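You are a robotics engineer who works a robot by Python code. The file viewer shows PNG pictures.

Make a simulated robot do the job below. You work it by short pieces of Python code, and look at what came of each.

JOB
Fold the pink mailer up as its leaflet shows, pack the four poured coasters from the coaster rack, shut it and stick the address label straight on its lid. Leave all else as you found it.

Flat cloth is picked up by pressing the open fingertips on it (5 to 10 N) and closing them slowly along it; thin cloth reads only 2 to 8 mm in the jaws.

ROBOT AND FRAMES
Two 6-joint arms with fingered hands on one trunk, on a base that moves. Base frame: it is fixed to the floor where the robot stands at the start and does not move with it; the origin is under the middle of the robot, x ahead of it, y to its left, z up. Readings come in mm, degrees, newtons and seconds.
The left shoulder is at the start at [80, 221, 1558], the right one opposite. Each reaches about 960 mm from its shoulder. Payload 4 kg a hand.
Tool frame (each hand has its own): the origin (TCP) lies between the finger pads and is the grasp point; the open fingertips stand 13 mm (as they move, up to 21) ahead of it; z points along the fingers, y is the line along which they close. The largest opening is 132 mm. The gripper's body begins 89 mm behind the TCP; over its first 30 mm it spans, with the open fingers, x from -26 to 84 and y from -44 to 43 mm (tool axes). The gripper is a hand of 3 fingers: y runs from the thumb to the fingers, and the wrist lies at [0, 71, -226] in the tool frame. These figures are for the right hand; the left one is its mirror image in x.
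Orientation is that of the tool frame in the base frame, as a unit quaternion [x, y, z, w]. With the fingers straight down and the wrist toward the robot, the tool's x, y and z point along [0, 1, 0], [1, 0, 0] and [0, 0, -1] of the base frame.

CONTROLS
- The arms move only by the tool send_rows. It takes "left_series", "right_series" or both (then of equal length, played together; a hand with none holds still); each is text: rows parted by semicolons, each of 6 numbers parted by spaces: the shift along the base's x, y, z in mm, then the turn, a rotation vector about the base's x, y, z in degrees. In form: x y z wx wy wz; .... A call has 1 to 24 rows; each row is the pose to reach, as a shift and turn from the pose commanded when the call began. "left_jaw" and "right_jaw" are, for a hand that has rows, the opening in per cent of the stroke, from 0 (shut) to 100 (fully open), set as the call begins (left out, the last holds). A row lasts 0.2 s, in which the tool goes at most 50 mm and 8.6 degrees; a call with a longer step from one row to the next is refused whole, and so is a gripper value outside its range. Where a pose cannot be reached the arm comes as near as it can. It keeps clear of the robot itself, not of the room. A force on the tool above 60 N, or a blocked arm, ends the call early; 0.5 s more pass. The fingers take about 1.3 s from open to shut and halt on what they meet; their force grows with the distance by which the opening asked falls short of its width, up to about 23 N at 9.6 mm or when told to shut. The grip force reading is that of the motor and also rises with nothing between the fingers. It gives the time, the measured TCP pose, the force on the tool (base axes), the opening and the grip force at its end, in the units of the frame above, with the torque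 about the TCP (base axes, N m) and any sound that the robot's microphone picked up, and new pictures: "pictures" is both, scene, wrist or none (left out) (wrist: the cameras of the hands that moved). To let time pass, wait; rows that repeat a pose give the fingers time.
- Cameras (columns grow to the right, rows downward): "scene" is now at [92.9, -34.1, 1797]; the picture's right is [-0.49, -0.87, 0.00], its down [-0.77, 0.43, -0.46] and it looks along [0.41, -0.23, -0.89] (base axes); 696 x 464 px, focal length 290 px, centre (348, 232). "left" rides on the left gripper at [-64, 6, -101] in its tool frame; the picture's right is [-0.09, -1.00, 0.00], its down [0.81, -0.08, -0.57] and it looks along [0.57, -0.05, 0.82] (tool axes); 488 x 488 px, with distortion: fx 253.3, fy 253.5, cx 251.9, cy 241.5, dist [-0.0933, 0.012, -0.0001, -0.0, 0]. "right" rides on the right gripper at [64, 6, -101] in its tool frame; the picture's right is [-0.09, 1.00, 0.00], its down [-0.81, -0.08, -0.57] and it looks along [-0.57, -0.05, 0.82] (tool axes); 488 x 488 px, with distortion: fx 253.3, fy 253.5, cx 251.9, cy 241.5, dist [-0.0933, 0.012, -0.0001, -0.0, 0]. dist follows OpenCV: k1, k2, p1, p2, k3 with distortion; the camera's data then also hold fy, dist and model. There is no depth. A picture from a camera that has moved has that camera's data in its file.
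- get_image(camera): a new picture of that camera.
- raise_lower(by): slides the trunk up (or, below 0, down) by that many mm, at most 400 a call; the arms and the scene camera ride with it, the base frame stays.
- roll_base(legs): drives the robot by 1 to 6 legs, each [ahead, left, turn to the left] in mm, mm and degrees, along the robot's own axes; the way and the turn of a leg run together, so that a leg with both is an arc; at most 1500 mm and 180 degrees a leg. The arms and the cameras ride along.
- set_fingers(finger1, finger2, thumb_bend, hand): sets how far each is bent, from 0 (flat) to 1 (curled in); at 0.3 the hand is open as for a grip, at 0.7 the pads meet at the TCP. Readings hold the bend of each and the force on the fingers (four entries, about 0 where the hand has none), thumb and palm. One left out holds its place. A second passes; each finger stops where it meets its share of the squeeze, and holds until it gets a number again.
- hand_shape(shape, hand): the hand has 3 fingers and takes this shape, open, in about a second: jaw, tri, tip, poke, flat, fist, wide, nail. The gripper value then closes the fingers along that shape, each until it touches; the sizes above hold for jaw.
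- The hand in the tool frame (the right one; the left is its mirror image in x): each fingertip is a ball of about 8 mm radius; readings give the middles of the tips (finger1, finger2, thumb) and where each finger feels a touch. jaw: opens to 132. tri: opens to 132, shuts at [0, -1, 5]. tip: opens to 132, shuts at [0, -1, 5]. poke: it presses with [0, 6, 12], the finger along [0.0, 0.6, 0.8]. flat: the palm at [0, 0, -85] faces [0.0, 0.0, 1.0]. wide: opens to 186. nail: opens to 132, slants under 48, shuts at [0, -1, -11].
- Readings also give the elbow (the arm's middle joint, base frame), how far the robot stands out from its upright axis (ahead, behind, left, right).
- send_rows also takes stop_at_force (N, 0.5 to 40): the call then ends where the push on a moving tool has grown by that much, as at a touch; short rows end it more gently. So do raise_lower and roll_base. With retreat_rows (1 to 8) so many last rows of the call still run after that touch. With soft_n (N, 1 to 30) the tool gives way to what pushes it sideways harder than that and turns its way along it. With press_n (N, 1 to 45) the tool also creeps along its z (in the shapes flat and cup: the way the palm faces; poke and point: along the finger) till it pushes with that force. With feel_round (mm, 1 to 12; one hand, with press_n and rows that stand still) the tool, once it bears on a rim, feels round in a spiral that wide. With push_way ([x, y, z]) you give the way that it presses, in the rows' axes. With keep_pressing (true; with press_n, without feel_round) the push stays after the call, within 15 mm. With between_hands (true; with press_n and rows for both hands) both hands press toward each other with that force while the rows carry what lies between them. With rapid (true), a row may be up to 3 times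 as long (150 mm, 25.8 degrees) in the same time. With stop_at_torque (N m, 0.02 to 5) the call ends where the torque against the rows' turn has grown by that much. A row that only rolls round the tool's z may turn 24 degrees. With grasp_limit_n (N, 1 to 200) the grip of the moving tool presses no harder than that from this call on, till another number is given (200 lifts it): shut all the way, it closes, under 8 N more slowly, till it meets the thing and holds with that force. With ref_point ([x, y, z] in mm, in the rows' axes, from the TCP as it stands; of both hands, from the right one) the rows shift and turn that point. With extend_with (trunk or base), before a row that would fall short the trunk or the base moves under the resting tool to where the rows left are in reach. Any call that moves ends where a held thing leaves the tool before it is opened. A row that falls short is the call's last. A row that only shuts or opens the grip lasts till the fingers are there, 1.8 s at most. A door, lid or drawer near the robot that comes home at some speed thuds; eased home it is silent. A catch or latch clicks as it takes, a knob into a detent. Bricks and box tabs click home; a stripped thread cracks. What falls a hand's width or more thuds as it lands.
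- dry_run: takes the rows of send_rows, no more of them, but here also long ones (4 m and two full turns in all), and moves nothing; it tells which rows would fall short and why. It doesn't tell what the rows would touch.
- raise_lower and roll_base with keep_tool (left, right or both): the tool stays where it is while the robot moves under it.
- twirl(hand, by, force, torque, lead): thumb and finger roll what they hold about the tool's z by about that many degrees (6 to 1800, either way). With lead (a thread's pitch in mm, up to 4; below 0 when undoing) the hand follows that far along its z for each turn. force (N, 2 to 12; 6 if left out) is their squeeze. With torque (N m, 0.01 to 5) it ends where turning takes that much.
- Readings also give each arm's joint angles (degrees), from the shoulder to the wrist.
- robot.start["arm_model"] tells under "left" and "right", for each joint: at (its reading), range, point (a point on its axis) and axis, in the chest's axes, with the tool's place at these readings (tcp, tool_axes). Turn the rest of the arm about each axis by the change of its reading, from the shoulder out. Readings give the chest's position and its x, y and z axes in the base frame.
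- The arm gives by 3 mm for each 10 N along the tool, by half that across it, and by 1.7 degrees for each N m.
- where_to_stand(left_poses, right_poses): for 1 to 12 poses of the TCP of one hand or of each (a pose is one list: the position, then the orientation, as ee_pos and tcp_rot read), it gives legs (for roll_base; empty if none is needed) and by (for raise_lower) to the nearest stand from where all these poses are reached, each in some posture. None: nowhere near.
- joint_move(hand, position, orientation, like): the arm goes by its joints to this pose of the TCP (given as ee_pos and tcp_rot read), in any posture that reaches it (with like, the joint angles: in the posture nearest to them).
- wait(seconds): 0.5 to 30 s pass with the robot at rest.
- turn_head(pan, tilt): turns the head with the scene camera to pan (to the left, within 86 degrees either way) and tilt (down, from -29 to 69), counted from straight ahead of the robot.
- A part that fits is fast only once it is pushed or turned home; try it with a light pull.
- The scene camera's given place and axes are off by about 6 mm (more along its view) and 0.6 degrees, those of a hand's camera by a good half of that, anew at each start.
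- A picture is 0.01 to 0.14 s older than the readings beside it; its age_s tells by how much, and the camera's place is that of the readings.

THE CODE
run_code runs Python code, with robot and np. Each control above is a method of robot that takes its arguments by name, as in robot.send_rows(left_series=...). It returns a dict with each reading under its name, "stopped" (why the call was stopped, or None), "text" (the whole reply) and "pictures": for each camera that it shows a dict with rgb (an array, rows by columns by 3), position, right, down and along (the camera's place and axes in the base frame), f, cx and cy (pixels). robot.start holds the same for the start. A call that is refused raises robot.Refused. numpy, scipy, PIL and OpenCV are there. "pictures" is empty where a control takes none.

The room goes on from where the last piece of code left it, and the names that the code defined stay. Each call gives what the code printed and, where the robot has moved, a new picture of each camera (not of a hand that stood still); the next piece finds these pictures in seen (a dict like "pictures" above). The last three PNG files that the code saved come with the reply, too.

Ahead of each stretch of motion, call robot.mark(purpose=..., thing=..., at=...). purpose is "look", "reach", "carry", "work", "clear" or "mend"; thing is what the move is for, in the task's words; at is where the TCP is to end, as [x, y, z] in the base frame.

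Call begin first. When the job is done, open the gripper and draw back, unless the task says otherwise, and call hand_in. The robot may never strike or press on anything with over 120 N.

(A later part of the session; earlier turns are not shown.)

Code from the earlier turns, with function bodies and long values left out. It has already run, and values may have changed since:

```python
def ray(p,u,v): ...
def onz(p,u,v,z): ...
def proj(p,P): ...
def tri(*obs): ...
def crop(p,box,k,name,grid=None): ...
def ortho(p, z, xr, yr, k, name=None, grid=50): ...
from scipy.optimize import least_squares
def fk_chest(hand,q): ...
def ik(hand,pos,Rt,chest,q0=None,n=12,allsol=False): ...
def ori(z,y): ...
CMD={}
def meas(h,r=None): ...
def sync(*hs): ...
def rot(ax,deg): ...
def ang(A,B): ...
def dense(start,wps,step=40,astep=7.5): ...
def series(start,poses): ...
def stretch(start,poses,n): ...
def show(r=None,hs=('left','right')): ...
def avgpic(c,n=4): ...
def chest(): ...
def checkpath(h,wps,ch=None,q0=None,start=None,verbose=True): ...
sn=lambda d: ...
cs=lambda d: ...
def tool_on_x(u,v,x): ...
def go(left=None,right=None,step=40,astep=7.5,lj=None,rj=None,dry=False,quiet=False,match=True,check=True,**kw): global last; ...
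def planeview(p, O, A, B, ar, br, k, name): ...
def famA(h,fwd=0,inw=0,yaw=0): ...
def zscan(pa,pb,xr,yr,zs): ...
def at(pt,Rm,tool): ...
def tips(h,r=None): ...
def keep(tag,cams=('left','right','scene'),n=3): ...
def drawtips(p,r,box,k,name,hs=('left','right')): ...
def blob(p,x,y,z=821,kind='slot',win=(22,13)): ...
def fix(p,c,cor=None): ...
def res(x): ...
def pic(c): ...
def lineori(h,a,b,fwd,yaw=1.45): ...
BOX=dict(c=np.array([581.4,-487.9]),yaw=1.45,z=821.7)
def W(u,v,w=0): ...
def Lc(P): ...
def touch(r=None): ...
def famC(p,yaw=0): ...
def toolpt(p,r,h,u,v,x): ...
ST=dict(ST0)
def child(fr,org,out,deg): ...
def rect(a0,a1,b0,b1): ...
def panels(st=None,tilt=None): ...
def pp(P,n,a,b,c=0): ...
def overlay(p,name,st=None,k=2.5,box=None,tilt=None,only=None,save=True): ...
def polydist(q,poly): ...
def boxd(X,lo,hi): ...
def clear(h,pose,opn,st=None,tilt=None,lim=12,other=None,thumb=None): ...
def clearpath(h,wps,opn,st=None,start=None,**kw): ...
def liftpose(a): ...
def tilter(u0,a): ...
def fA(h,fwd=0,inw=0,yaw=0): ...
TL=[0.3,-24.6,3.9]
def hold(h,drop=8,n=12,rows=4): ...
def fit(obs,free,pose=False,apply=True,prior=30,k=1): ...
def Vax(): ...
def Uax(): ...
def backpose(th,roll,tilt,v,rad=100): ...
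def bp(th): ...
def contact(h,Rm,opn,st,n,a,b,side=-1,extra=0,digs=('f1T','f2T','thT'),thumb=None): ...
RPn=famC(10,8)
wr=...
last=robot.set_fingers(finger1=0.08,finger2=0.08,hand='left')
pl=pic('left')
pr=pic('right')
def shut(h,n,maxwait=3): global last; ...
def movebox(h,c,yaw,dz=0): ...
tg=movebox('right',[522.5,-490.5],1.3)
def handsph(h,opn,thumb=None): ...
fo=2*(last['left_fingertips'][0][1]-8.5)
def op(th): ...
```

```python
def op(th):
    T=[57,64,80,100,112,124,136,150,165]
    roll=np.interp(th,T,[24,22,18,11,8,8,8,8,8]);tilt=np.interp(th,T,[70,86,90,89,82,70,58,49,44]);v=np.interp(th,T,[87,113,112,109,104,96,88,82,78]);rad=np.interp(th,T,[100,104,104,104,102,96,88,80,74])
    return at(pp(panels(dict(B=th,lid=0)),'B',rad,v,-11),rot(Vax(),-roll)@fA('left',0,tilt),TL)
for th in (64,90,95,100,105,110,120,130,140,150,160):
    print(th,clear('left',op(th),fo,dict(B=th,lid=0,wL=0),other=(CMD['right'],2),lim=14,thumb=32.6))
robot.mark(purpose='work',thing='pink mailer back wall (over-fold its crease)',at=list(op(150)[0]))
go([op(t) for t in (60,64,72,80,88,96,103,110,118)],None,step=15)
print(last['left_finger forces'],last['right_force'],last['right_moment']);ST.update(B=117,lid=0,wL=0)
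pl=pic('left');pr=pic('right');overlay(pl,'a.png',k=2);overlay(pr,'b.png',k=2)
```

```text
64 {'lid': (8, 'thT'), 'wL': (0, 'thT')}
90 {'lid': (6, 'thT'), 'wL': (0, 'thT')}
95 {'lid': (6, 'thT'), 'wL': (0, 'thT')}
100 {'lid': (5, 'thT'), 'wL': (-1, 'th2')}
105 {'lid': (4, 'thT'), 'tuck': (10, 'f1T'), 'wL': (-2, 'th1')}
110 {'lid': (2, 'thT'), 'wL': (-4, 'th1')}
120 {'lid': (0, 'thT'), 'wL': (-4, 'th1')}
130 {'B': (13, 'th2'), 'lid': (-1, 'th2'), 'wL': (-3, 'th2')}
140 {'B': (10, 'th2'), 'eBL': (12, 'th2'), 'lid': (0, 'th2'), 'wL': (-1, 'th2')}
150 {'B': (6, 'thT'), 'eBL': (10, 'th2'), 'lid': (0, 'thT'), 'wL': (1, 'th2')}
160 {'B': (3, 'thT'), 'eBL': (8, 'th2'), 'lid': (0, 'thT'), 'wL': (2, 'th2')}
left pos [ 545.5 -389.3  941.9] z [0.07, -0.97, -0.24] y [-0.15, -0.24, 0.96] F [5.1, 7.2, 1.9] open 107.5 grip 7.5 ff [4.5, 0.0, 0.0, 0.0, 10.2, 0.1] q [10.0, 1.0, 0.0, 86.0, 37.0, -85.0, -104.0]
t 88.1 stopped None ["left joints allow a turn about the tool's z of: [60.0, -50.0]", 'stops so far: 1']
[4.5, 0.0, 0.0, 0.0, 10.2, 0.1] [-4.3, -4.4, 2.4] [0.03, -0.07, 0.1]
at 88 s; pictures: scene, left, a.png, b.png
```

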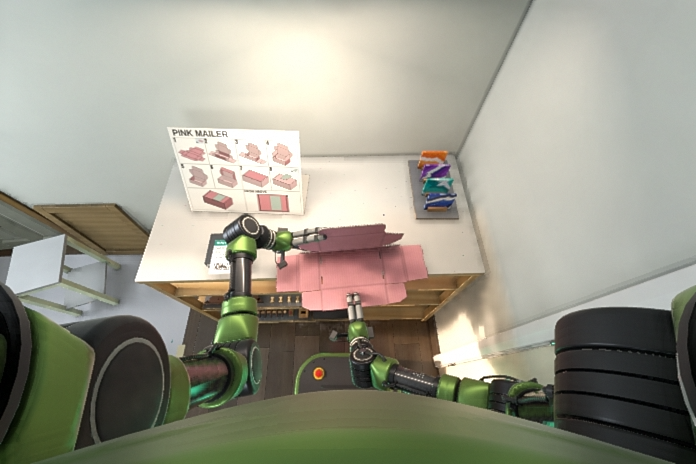

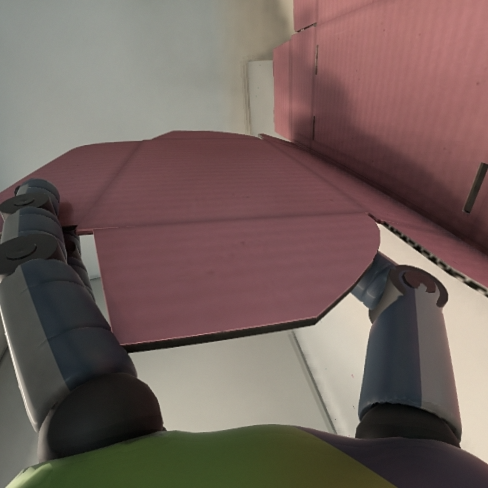

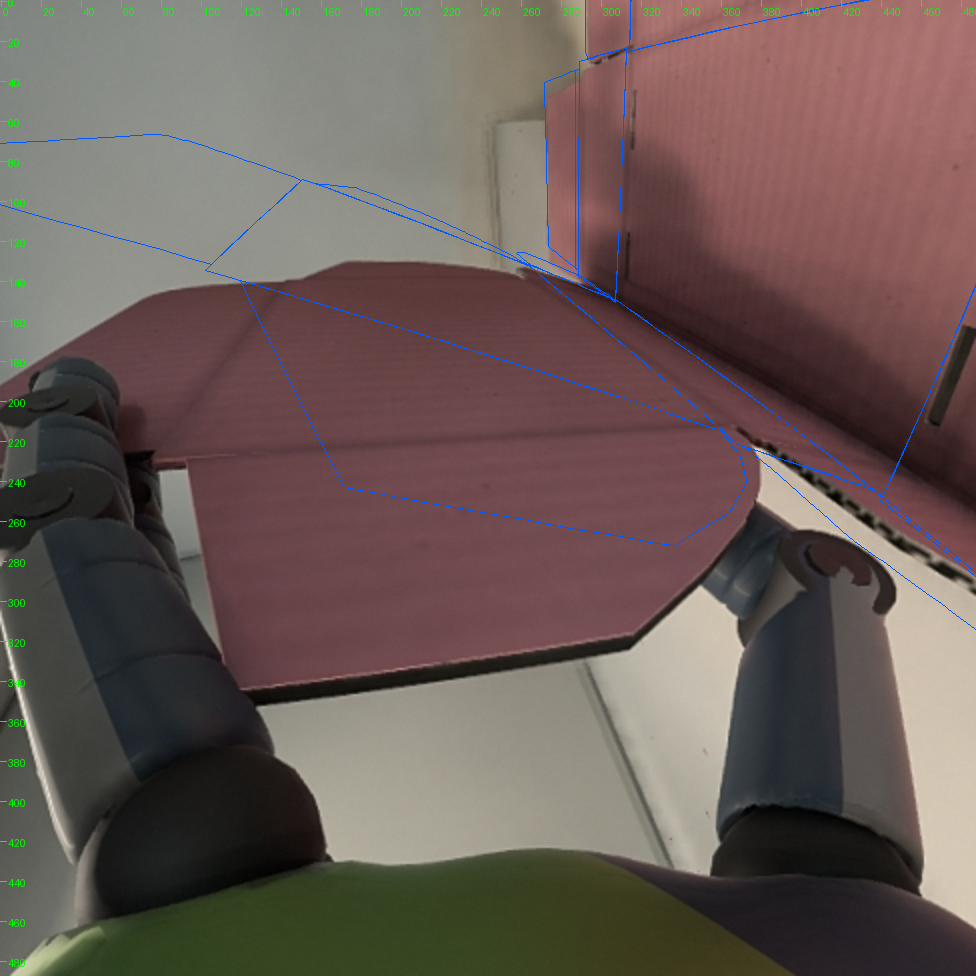

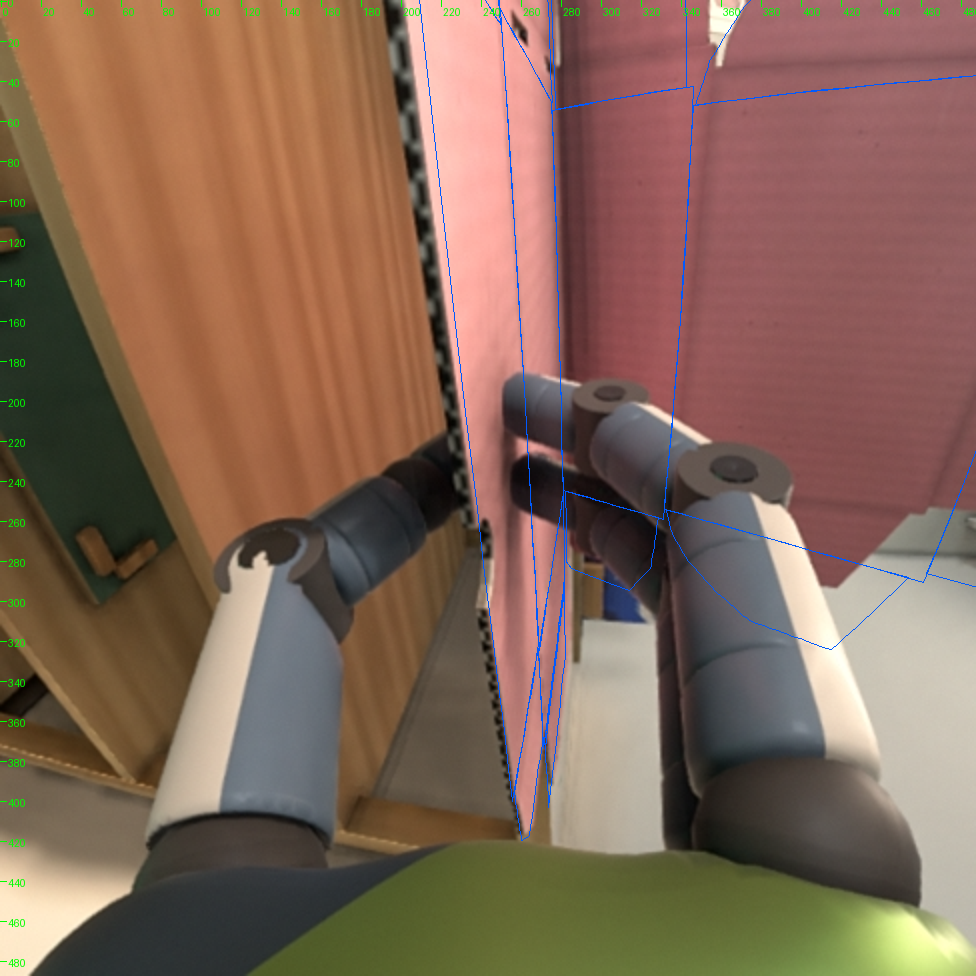

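```python
robot.mark(purpose='mend',thing='pink mailer lid (free the caught fingertip)',at=list(op(96)[0]))
go([op(t) for t in (110,103,96)],None,step=15)
print(last['left_finger forces'],last['left_fingertips'],last['right_force']);ST.update(B=92,lid=0,wL=0)
pl=pic('left');pr=pic('right');overlay(pl,'a.png',k=2);overlay(pr,'b.png',k=2);overlay(pic('scene'),'c.png',k=6,box=(250,170,450,320))
```

```text
left pos [ 577.1 -379.3  950.3] z [0.03, -1.0, -0.02] y [-0.21, -0.03, 0.98] F [1.4, -1.4, 0.1] open 107.8 grip 0.1 ff [0.0, 0.1, 0.1, 0.0, 1.2, 0.0] q [13.0, 9.0, 0.0, 69.0, 50.0, -84.0, -116.0]
t 89.6 stopped stopped in row 4 (left hand): the held thing left the tool; the commanded pose is now the measured one ["left joints allow a turn about the tool's z of: [50.0, -80.0]", 'stops so far: 1', 'stopped in row 4 (left hand): the held thing left the tool; the commanded pose is now the measured one']
Traceback (most recent call last):
  File "code48", line 3, in <module>
    go([op(t) for t in (110,103,96)],None,step=15)
    ~~^^^^^^^^^^^^^^^^^^^^^^^^^^^^^^^^^^^^^^^^^^^^
  File "code8", line 27, in go
    show(hs=list(P)); raise RuntimeError('stopped: '+str(last['stopped']))
                      ^^^^^^^^^^^^^^^^^^^^^^^^^^^^^^^^^^^^^^^^^^^^^^^^^^^^
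RuntimeError: stopped: stopped in row 4 (left hand): the held thing left the tool; the commanded pose is now the measured one
at 90 s; pictures: scene, left
```

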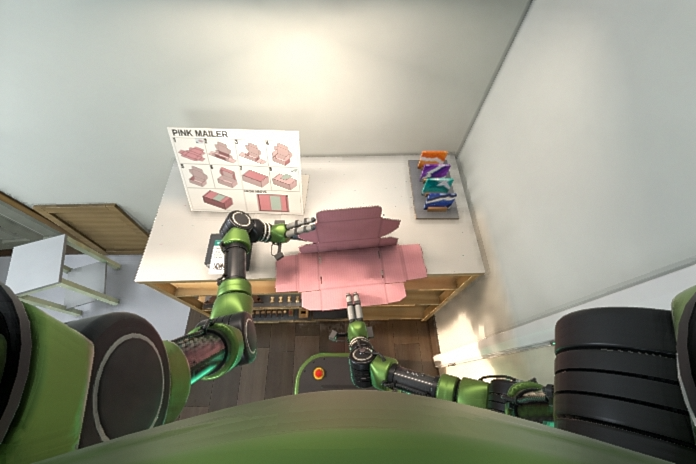

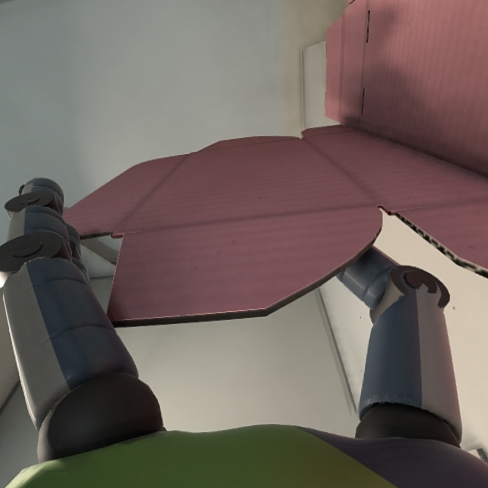

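```python
print(last['left_finger forces'],last['left_fingertips'],last['right_force']);ST.update(B=92,lid=0,wL=0)
pl=pic('left');pr=pic('right');ps=avgpic('scene');overlay(pl,'a.png',k=2);overlay(pr,'b.png',k=2);overlay(ps,'c.png',k=6,box=(250,170,450,320))
```

```text
[0.0, 0.1, 0.1, 0.0, 1.2, 0.0] [[-12.3, 96.5, -7.2], [12.4, 95.4, -7.5], [0.4, -25.4, 3.0]] [-2.1, -0.5, -0.6]
at 90 s; pictures: a.png, b.png, c.png
```

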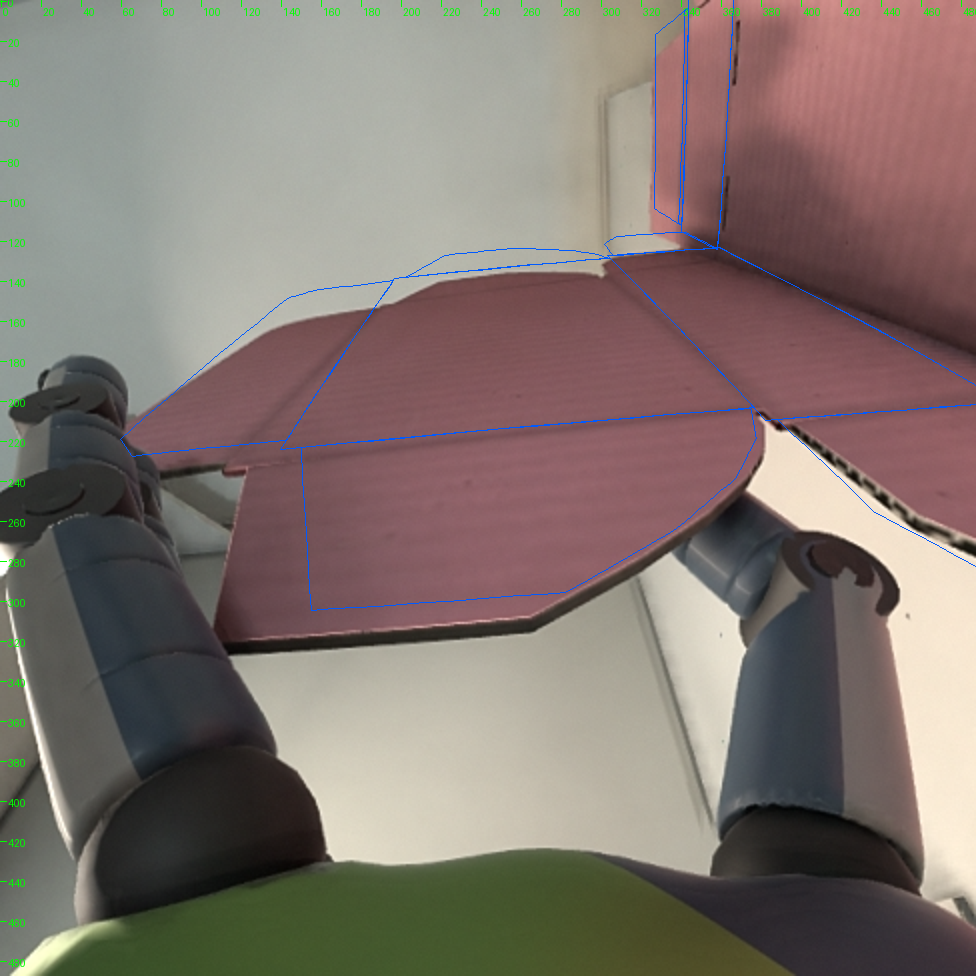

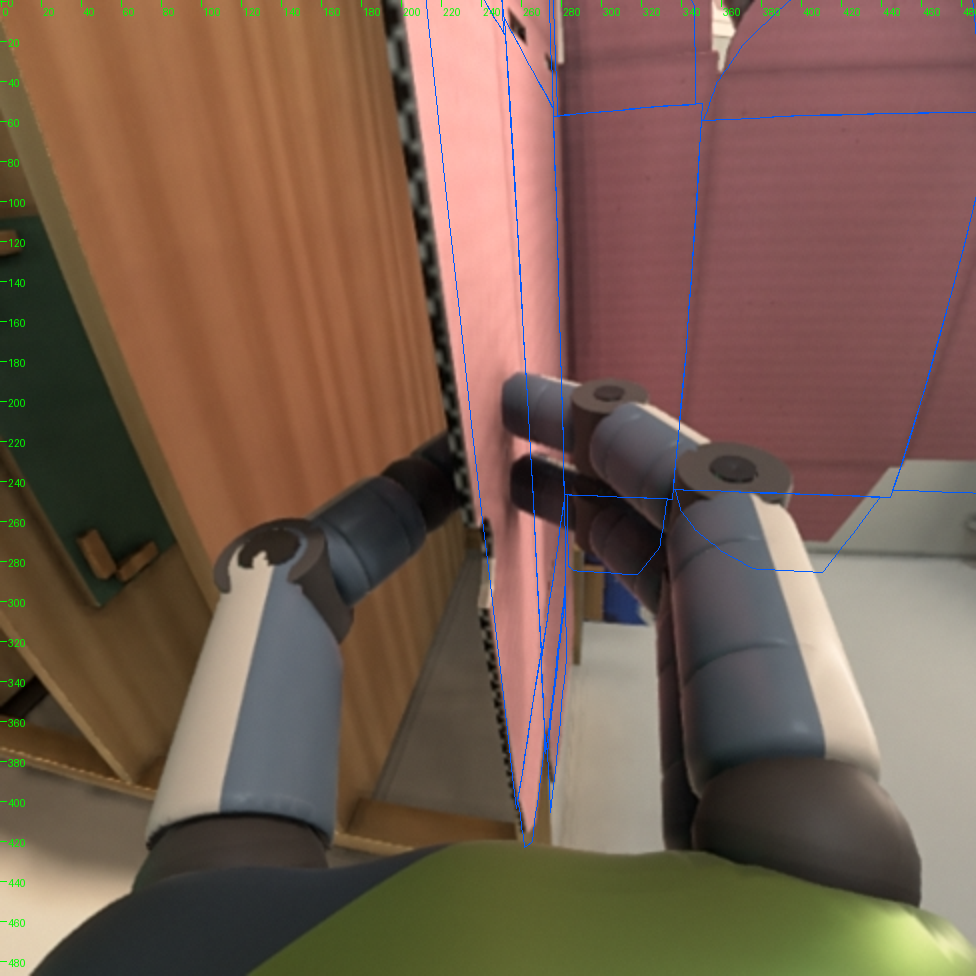

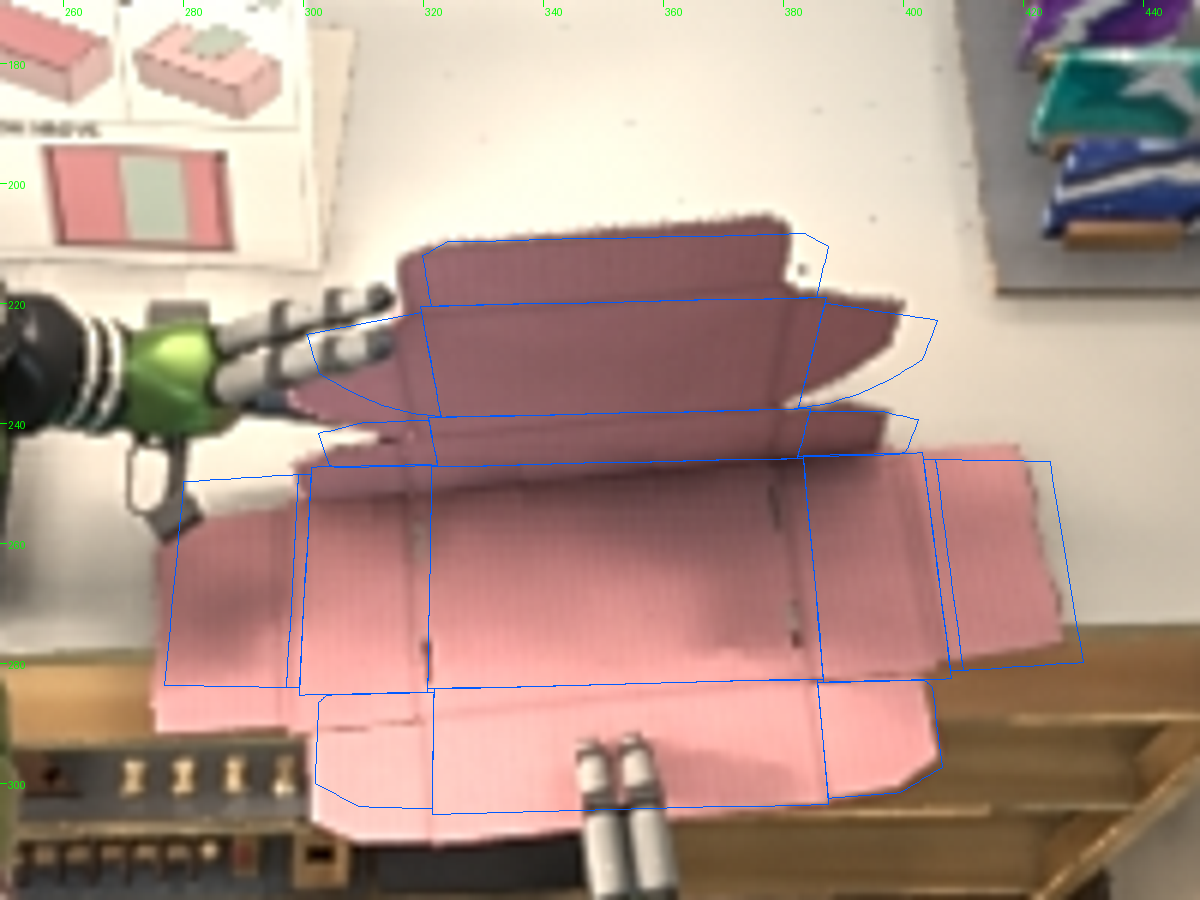

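```python
def sc(u,v,box=(250,170),k=6): return (2*(box[0]+u/k),2*(box[1]+v/k))
fit([(pl,'lid',127,97,226,470),(pl,'lid',0,97,765,420),(pl,'wL',58,101,222,645),(pl,'wL',58,57,535,622),(pl,'lid',127,-97,395,303),(pl,'wR',58,101,440,282),(pl,'B',68,-104,602,268),(pl,'base',47,-102,722,228),(pl,'base',20,-102,727,176),(pl,'base',-22,-102,735,85),(pl,'base',-49,-102,737,22),
(pr,'lid',0,97,722,68),(pr,'lid',127,-97,890,468),(pr,'wR',58,101,830,540),(pr,'F',68,11,485,518),(pr,'F',68,-11,487,606),(ps,'iL',66,-60.5,*sc(153,730)),(ps,'iR',66,-60.5,*sc(1062,640)),(ps,'iR',66,60.5,*sc(1017,445))],['B','lid','wL','F'],pose=True,k=2)
print(Lc(tips('left')),Lc(tips('right')))
overlay(pl,'a.png',k=2);overlay(ps,'c.png',k=6,box=(250,170,450,320))
```

```text
{'B': np.float64(87.9), 'lid': np.float64(4.0), 'wL': np.float64(0.5), 'F': np.float64(0.8)} [ 518.  -478.2] 6.53 res [ 7.8 -5.1 14.4 -4.3  7.5 -0.9 21.1 -0.2 -0.9  0.3  3.8  0.7  6.4  6.1
  6.6 -0.2  5.5 -1.1  3.4 -0.8  3.3 -0.7 -7.6  1.5  1.  -3.  -4.  -2.2
 -1.9 -0.4  3.  -4.5 -0.6  0.6  0.3 -1.7 -0.7 -1.9]
[[ 38.3  99.7 220.5]
 [ 62.7  97.8 224.6]
 [ 75.4  88.6 103.8]] [[-101.2   17.8    4.9]
 [ -99.8   -5.9    4.6]
 [-104.4    6.    -9.1]]
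at 90 s; pictures: a.png, c.png
```

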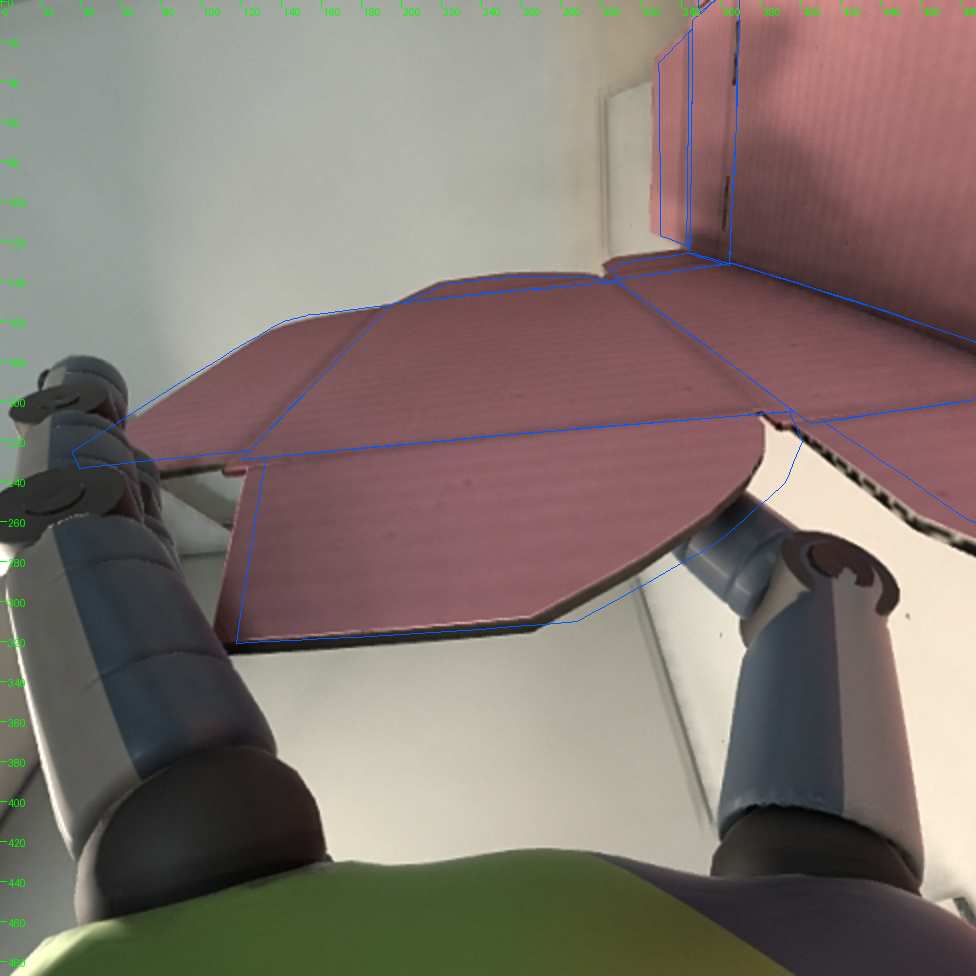

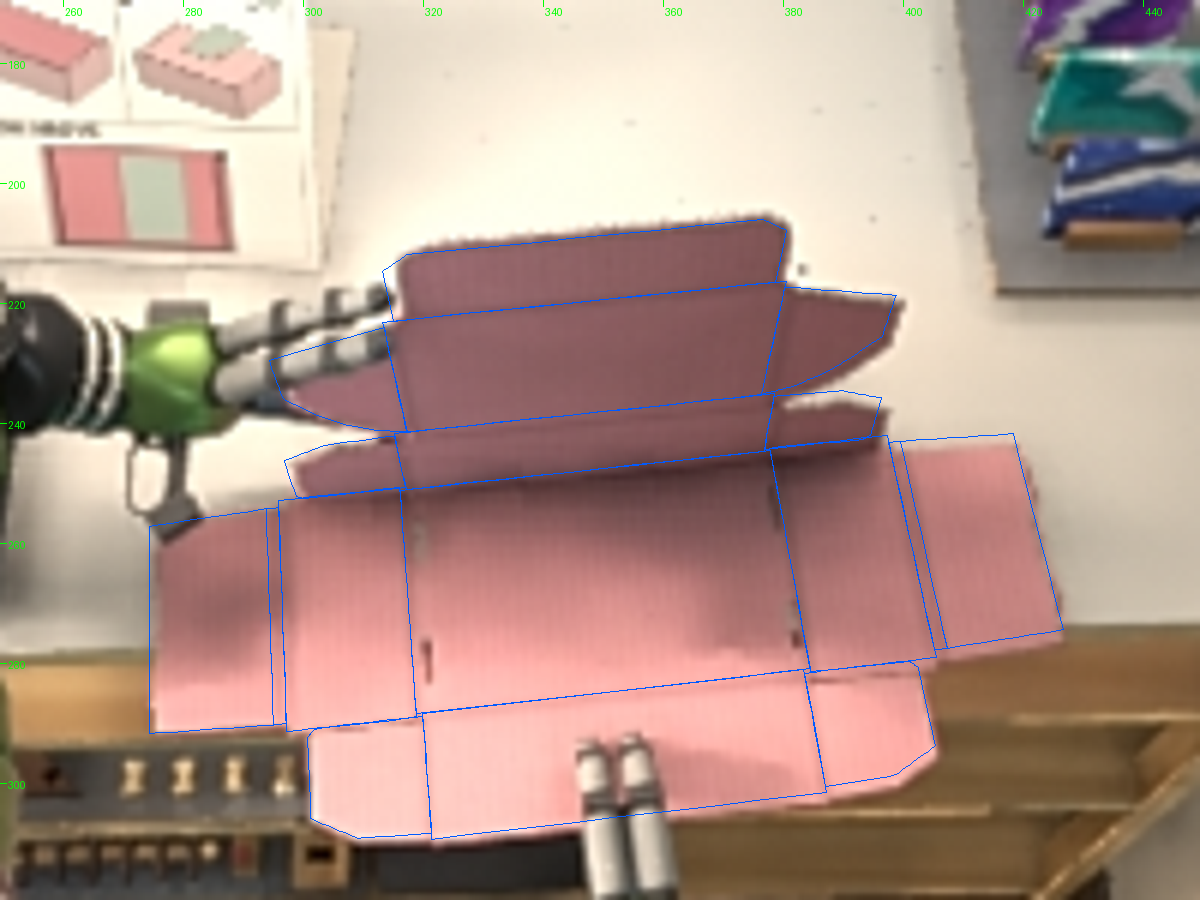

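```python
BOX.update(pitch=0,roll=0,dz=0)
_pan=panels
def panels(st=None,tilt=None):
    def t0(b):
        Rm=rot(Uax(),BOX['roll'])@rot(Vax(),-BOX['pitch']);c=W(0,0,0)
        b=(c+Rm@(b[0]-c)+[0,0,BOX['dz']],Rm@b[1],Rm@b[2],Rm@b[3]); return tilt(b) if tilt else b
    return _pan(st,t0)
def fit(obs,free,pose='',apply=True,prior=30,k=2,quiet=False):
    B0={a:np.copy(b) if a=='c' else b for a,b in BOX.items()};pk=pose.split() if isinstance(pose,str) else ['x','y','yaw']
    x0=np.array([ST[n] for n in free]+[0]*len(pk),float)
    def setx(x):
        for a,v in zip(pk,x[len(free):]):
            if a in 'xy': BOX['c'][int(a=='y')]=B0['c'][int(a=='y')]+v
            else: BOX[a]=B0[a]+v
        return {n:x[i] for i,n in enumerate(free)}
    def f(x):
        P=panels(setx(x));r=[]
        for p,n,a,b,u,v in obs: r+=list(proj(p,pp(P,n,a,b))[0]-np.array([u/k-.5,v/k-.5]))
        return np.r_[r,(x-x0)/prior]
    so=least_squares(f,x0,loss='soft_l1',f_scale=2);st=setx(so.x)
    print({n:round(float(v),1) for n,v in st.items()},{a:np.round(b,1).tolist() for a,b in BOX.items()},'res',np.hypot(*so.fun[:2*len(obs)].reshape(-1,2).T))
    if apply: ST.update(st)
    else: BOX.update(B0)
fit([(pl,'lid',127,97,226,470),(pl,'lid',0,97,765,420),(pl,'wL',58,101,222,645),(pl,'wL',58,57,535,622),(pl,'lid',127,-97,395,303),(pl,'wR',58,101,440,282),(pl,'B',68,-104,602,268),(pl,'base',47,-102,722,228),(pl,'base',20,-102,727,176),(pl,'base',-22,-102,735,85),(pl,'base',-49,-102,737,22),
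(pr,'lid',0,97,722,68),(pr,'lid',127,-97,890,468),(pr,'wR',58,101,830,540),(pr,'F',68,11,485,518),(pr,'F',68,-11,487,606),(ps,'iL',66,-60.5,*sc(153,730)),(ps,'iR',66,-60.5,*sc(1062,640)),(ps,'iR',66,60.5,*sc(1017,445))],['B','lid','wL','F'],pose='x y yaw pitch roll dz')
tp=tips('left')[2]; print(Lc(tp))
def lo(roll,tilt): return rot(Vax(),-roll)@fA('left',0,tilt)
w=[at(tp,lo(12,101),TL),at(tp,lo(-20,101),TL),at(tp,lo(-22,88),TL)]
clearpath('left',w,fo,thumb=32.6,lim=25);checkpath('left',w);go(w,None,dry=True)
```

```text
{'B': 86.4, 'lid': 3.4, 'wL': 0.7, 'F': 0.4} {'c': [518.9, -480.5], 'yaw': 5.9, 'z': 821.7, 'pitch': 1.4, 'roll': -0.0, 'dz': 3.7} res [3.  2.4 0.8 0.6 4.9 1.  5.9 1.5 1.5 1.  0.6 5.9 4.5 0.6 1.9 4.9 0.7 1.7
 2.1]
[ 73.8  91.8 103.8]
left clear {'B': (4, 'th2', 4), 'eBL': (-9, 'th1', 6), 'lid': (-7, 'th2', 7), 'tuck': (8, 'f2T', 0), 'wL': (-11, 'th1', 7), 'disp': (19, 'wrist', 8)} of 13
left worst 0.0 end q [ 12.  17.   0.  57.  46. -99. -89.] min [  12.   11.    0.   46.   46.  -99. -124.] max [ 15.  19.   0.  62.  63. -82. -89.]
every row is in reach
left fingertips at the last pose, as now bent (base frame): [[616.0, -370.0, 1041.0], [638.0, -368.0, 1032.0], [583.0, -379.0, 924.0]]
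at 90 s; pictures: scene
```

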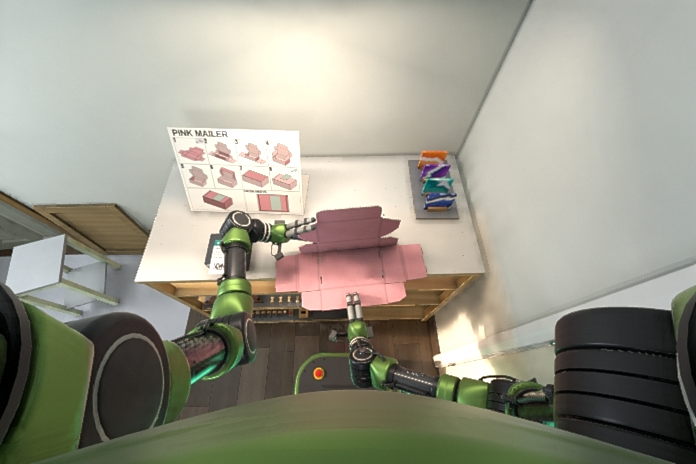

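```python
def lo(roll,tilt,yw=0): return rot([0,0,1],-yw)@rot(Vax(),-roll)@fA('left',0,tilt)
w=[at(tp,lo(11,99,5),TL),at(tp,lo(-14,99,15),TL),at(tp,lo(-17,85,15),TL)]
clearpath('left',w,fo,thumb=32.6,lim=25);checkpath('left',w)
def op(th):
    T=[90,104,116,128,140,152,165]
    f=lambda a:np.interp(th,T,a)
    return at(pp(panels(dict(B=th,lid=0)),'B',f([100,98,94,88,82,76,72]),f([92,86,78,70,62,56,52]),-11),lo(f([-17,-12,-6,0,4,6,6]),f([85,74,64,56,50,46,44]),f([15,16,16,14,10,6,4])),TL)
for th in (90,100,110,120,130,140,150,160):
    print(th,clear('left',op(th),fo,dict(B=th,lid=0,wL=0),other=(CMD['right'],2),lim=14,thumb=32.6))
checkpath('left',w+[op(t) for t in range(95,166,7)]); go(w+[op(t) for t in range(95,166,7)],None,dry=True)
```

```text
left clear {'B': (5, 'th2', 6), 'eBL': (-1, 'th1', 6), 'lid': (-6, 'thT', 0), 'tuck': (7, 'f2T', 0), 'wL': (-6, 'th2', 8)} of 12
left worst 0.0 end q [   9.   27.    0.   45.   38. -100. -104.] min [   9.   12.    0.   14.   38. -100. -125.] max [  14.   38.    0.   61.   59.  -84. -104.]
90 {'lid': (0, 'thT'), 'wL': (0, 'th2')}
100 {'lid': (0, 'thT'), 'wL': (1, 'th2')}
110 {'lid': (0, 'thT'), 'wL': (1, 'th2')}
120 {'B': (13, 'th2'), 'lid': (0, 'thT'), 'wL': (3, 'th2')}
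130 {'B': (10, 'th2'), 'lid': (0, 'thT'), 'wL': (5, 'th2')}
140 {'B': (7, 'thT'), 'lid': (0, 'thT'), 'wL': (7, 'th1')}
150 {'B': (4, 'thT'), 'lid': (0, 'thT'), 'wL': (9, 'th1')}
160 {'B': (2, 'thT'), 'lid': (0, 'thT'), 'wL': (11, 'th1')}
left worst 0.0 end q [-15.  -4.   0.  94.   2. -84. -74.] min [ -15.   -4.    0.   14.    2. -103. -125.] max [ 14.  38.   0.  96.  59. -84. -74.]
every row is in reach
left fingertips at the last pose, as now bent (base frame): [[493.0, -508.0, 944.0], [517.0, -507.0, 946.0], [512.0, -427.0, 854.0]]
at 90 s; pictures: scene
```

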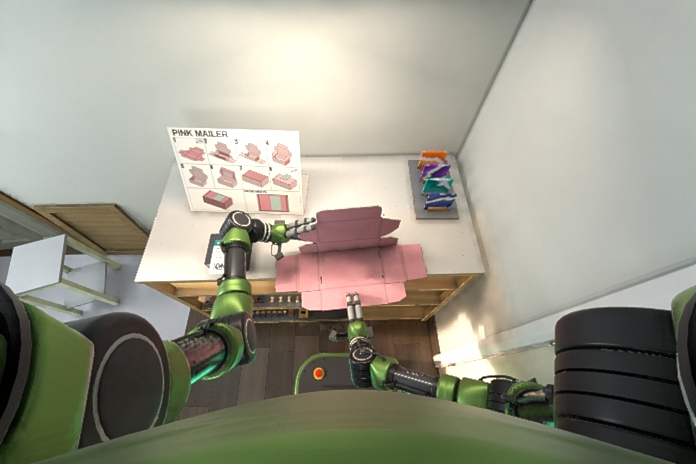

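```python
w=[at(tp,lo(11,99,4),TL),at(tp,lo(-11,98,11),TL),at(tp+[-6,0,0],lo(-15,88,13),TL)]
checkpath('left',w)
robot.mark(purpose='work',thing='pink mailer back wall (over-fold its crease)',at=list(op(150)[0]))
go(w,None,astep=6)
print(last['left_finger forces'],last['right_force'],last['right_moment'])
pl=pic('left');pr=pic('right');overlay(pl,'a.png',k=2);overlay(pr,'b.png',k=2)
```

```text
left worst 0.0 end q [  10.   24.    0.   48.   42. -100. -104.] min [  10.   12.    0.   36.   42. -100. -124.] max [  14.   26.    0.   62.   60.  -84. -104.]
left pos [ 584.6 -376.3  948.3] z [-0.13, -0.99, -0.04] y [0.26, -0.07, 0.96] F [1.4, -0.3, -0.1] open 107.4 grip 0.4 ff [0.0, 0.0, 0.0, 0.0, 1.0, 0.1] q [11.0, 23.0, 0.0, 49.0, 41.0, -100.0, -104.0]
t 91.8 stopped None ["left joints allow a turn about the tool's z of: [70.0, -30.0]", 'stops so far: 1']
[0.0, 0.0, 0.0, 0.0, 1.0, 0.1] [-1.3, 0.2, -0.1] [0.02, -0.03, 0.12]
at 92 s; pictures: scene, left, a.png, b.png
```

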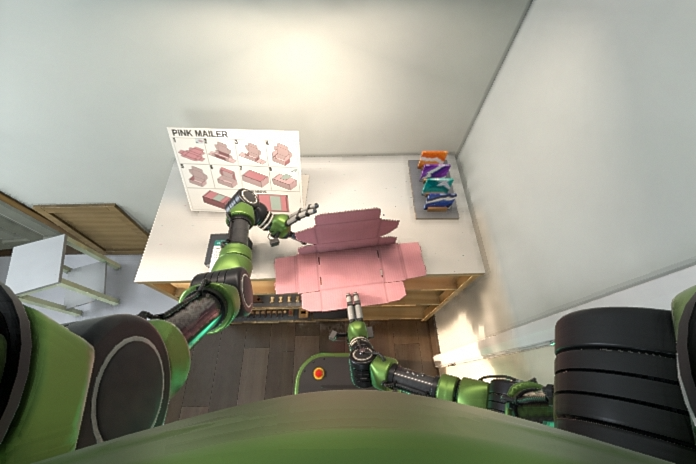

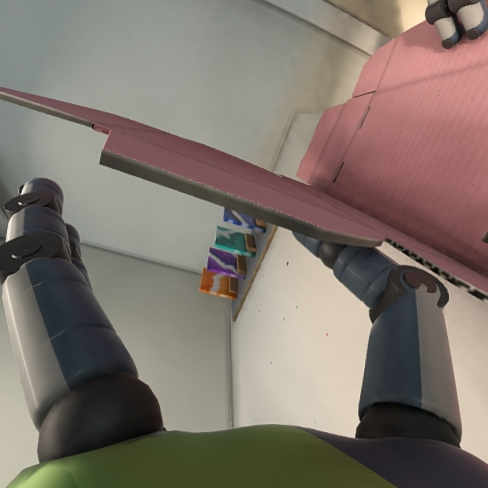

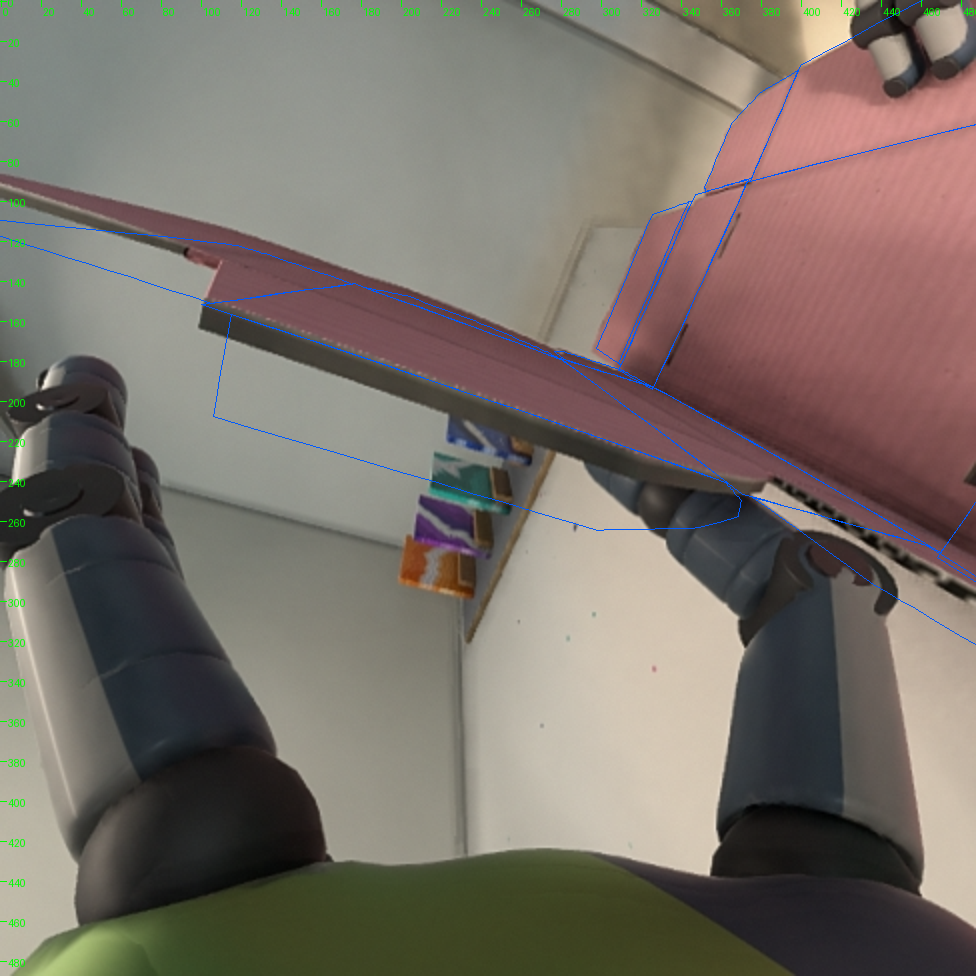

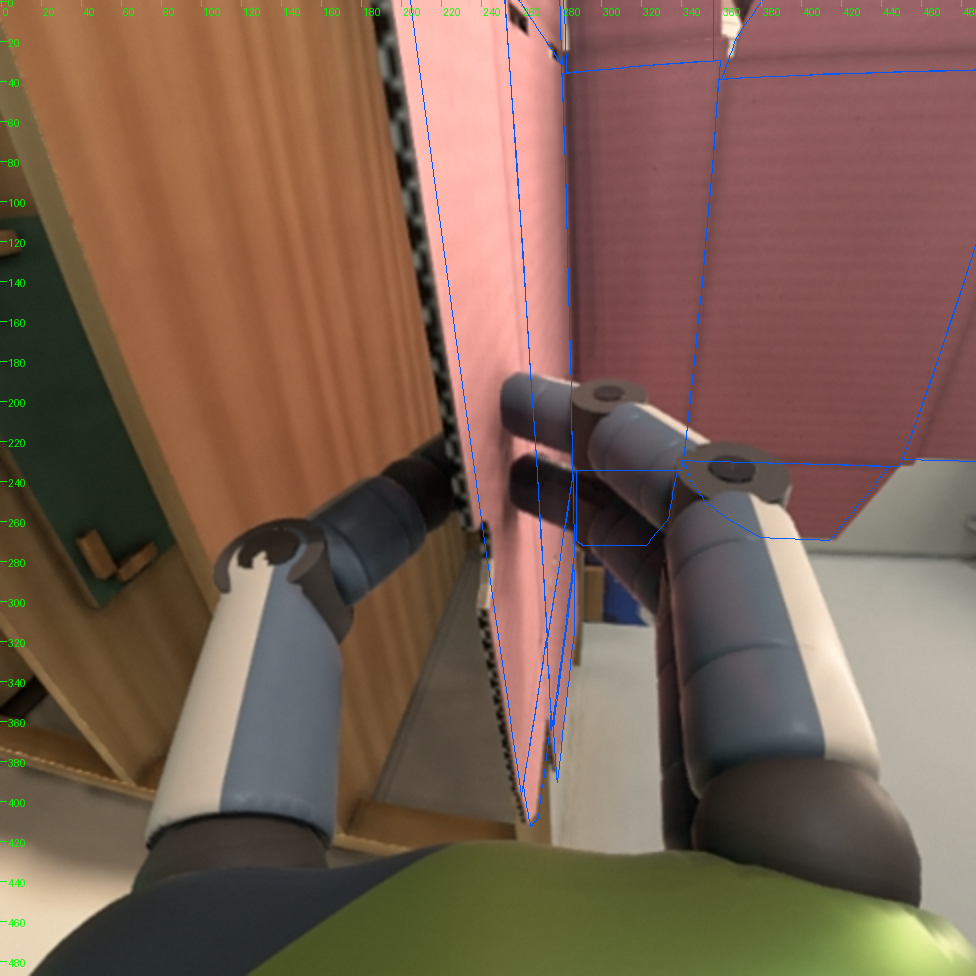

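```python
BOX.update(yaw=7,pitch=1,dz=2); BOX['c']=np.array([518.5,-478.5])
go([op(t) for t in (100,108,116,124,132)],None,step=15)
print(last['left_finger forces'],last['right_force'],last['right_moment'])
ST.update(B=130,lid=0,wL=0)
pl=pic('left');pr=pic('right');overlay(pl,'a.png',k=2);overlay(pr,'b.png',k=2);overlay(pic('scene'),'c.png',k=6,box=(250,190,450,340))
```

```text
left pos [ 523.6 -420.5  916.4] z [-0.07, -0.8, -0.59] y [-0.08, -0.58, 0.81] F [1.4, 1.1, 2.2] open 106.2 grip 0.7 ff [0.0, 0.1, 0.1, 0.1, 2.0, 0.1] q [-4.0, 2.0, 0.0, 93.0, 14.0, -93.0, -91.0]
t 94.4 stopped None ["left joints allow a turn about the tool's z of: [70.0, -40.0]", 'stops so far: 1']
[0.0, 0.1, 0.1, 0.1, 2.0, 0.1] [-2.6, -0.6, 2.0] [0.03, -0.08, 0.09]
at 94 s; pictures: scene, left, a.png, b.png, c.png
```

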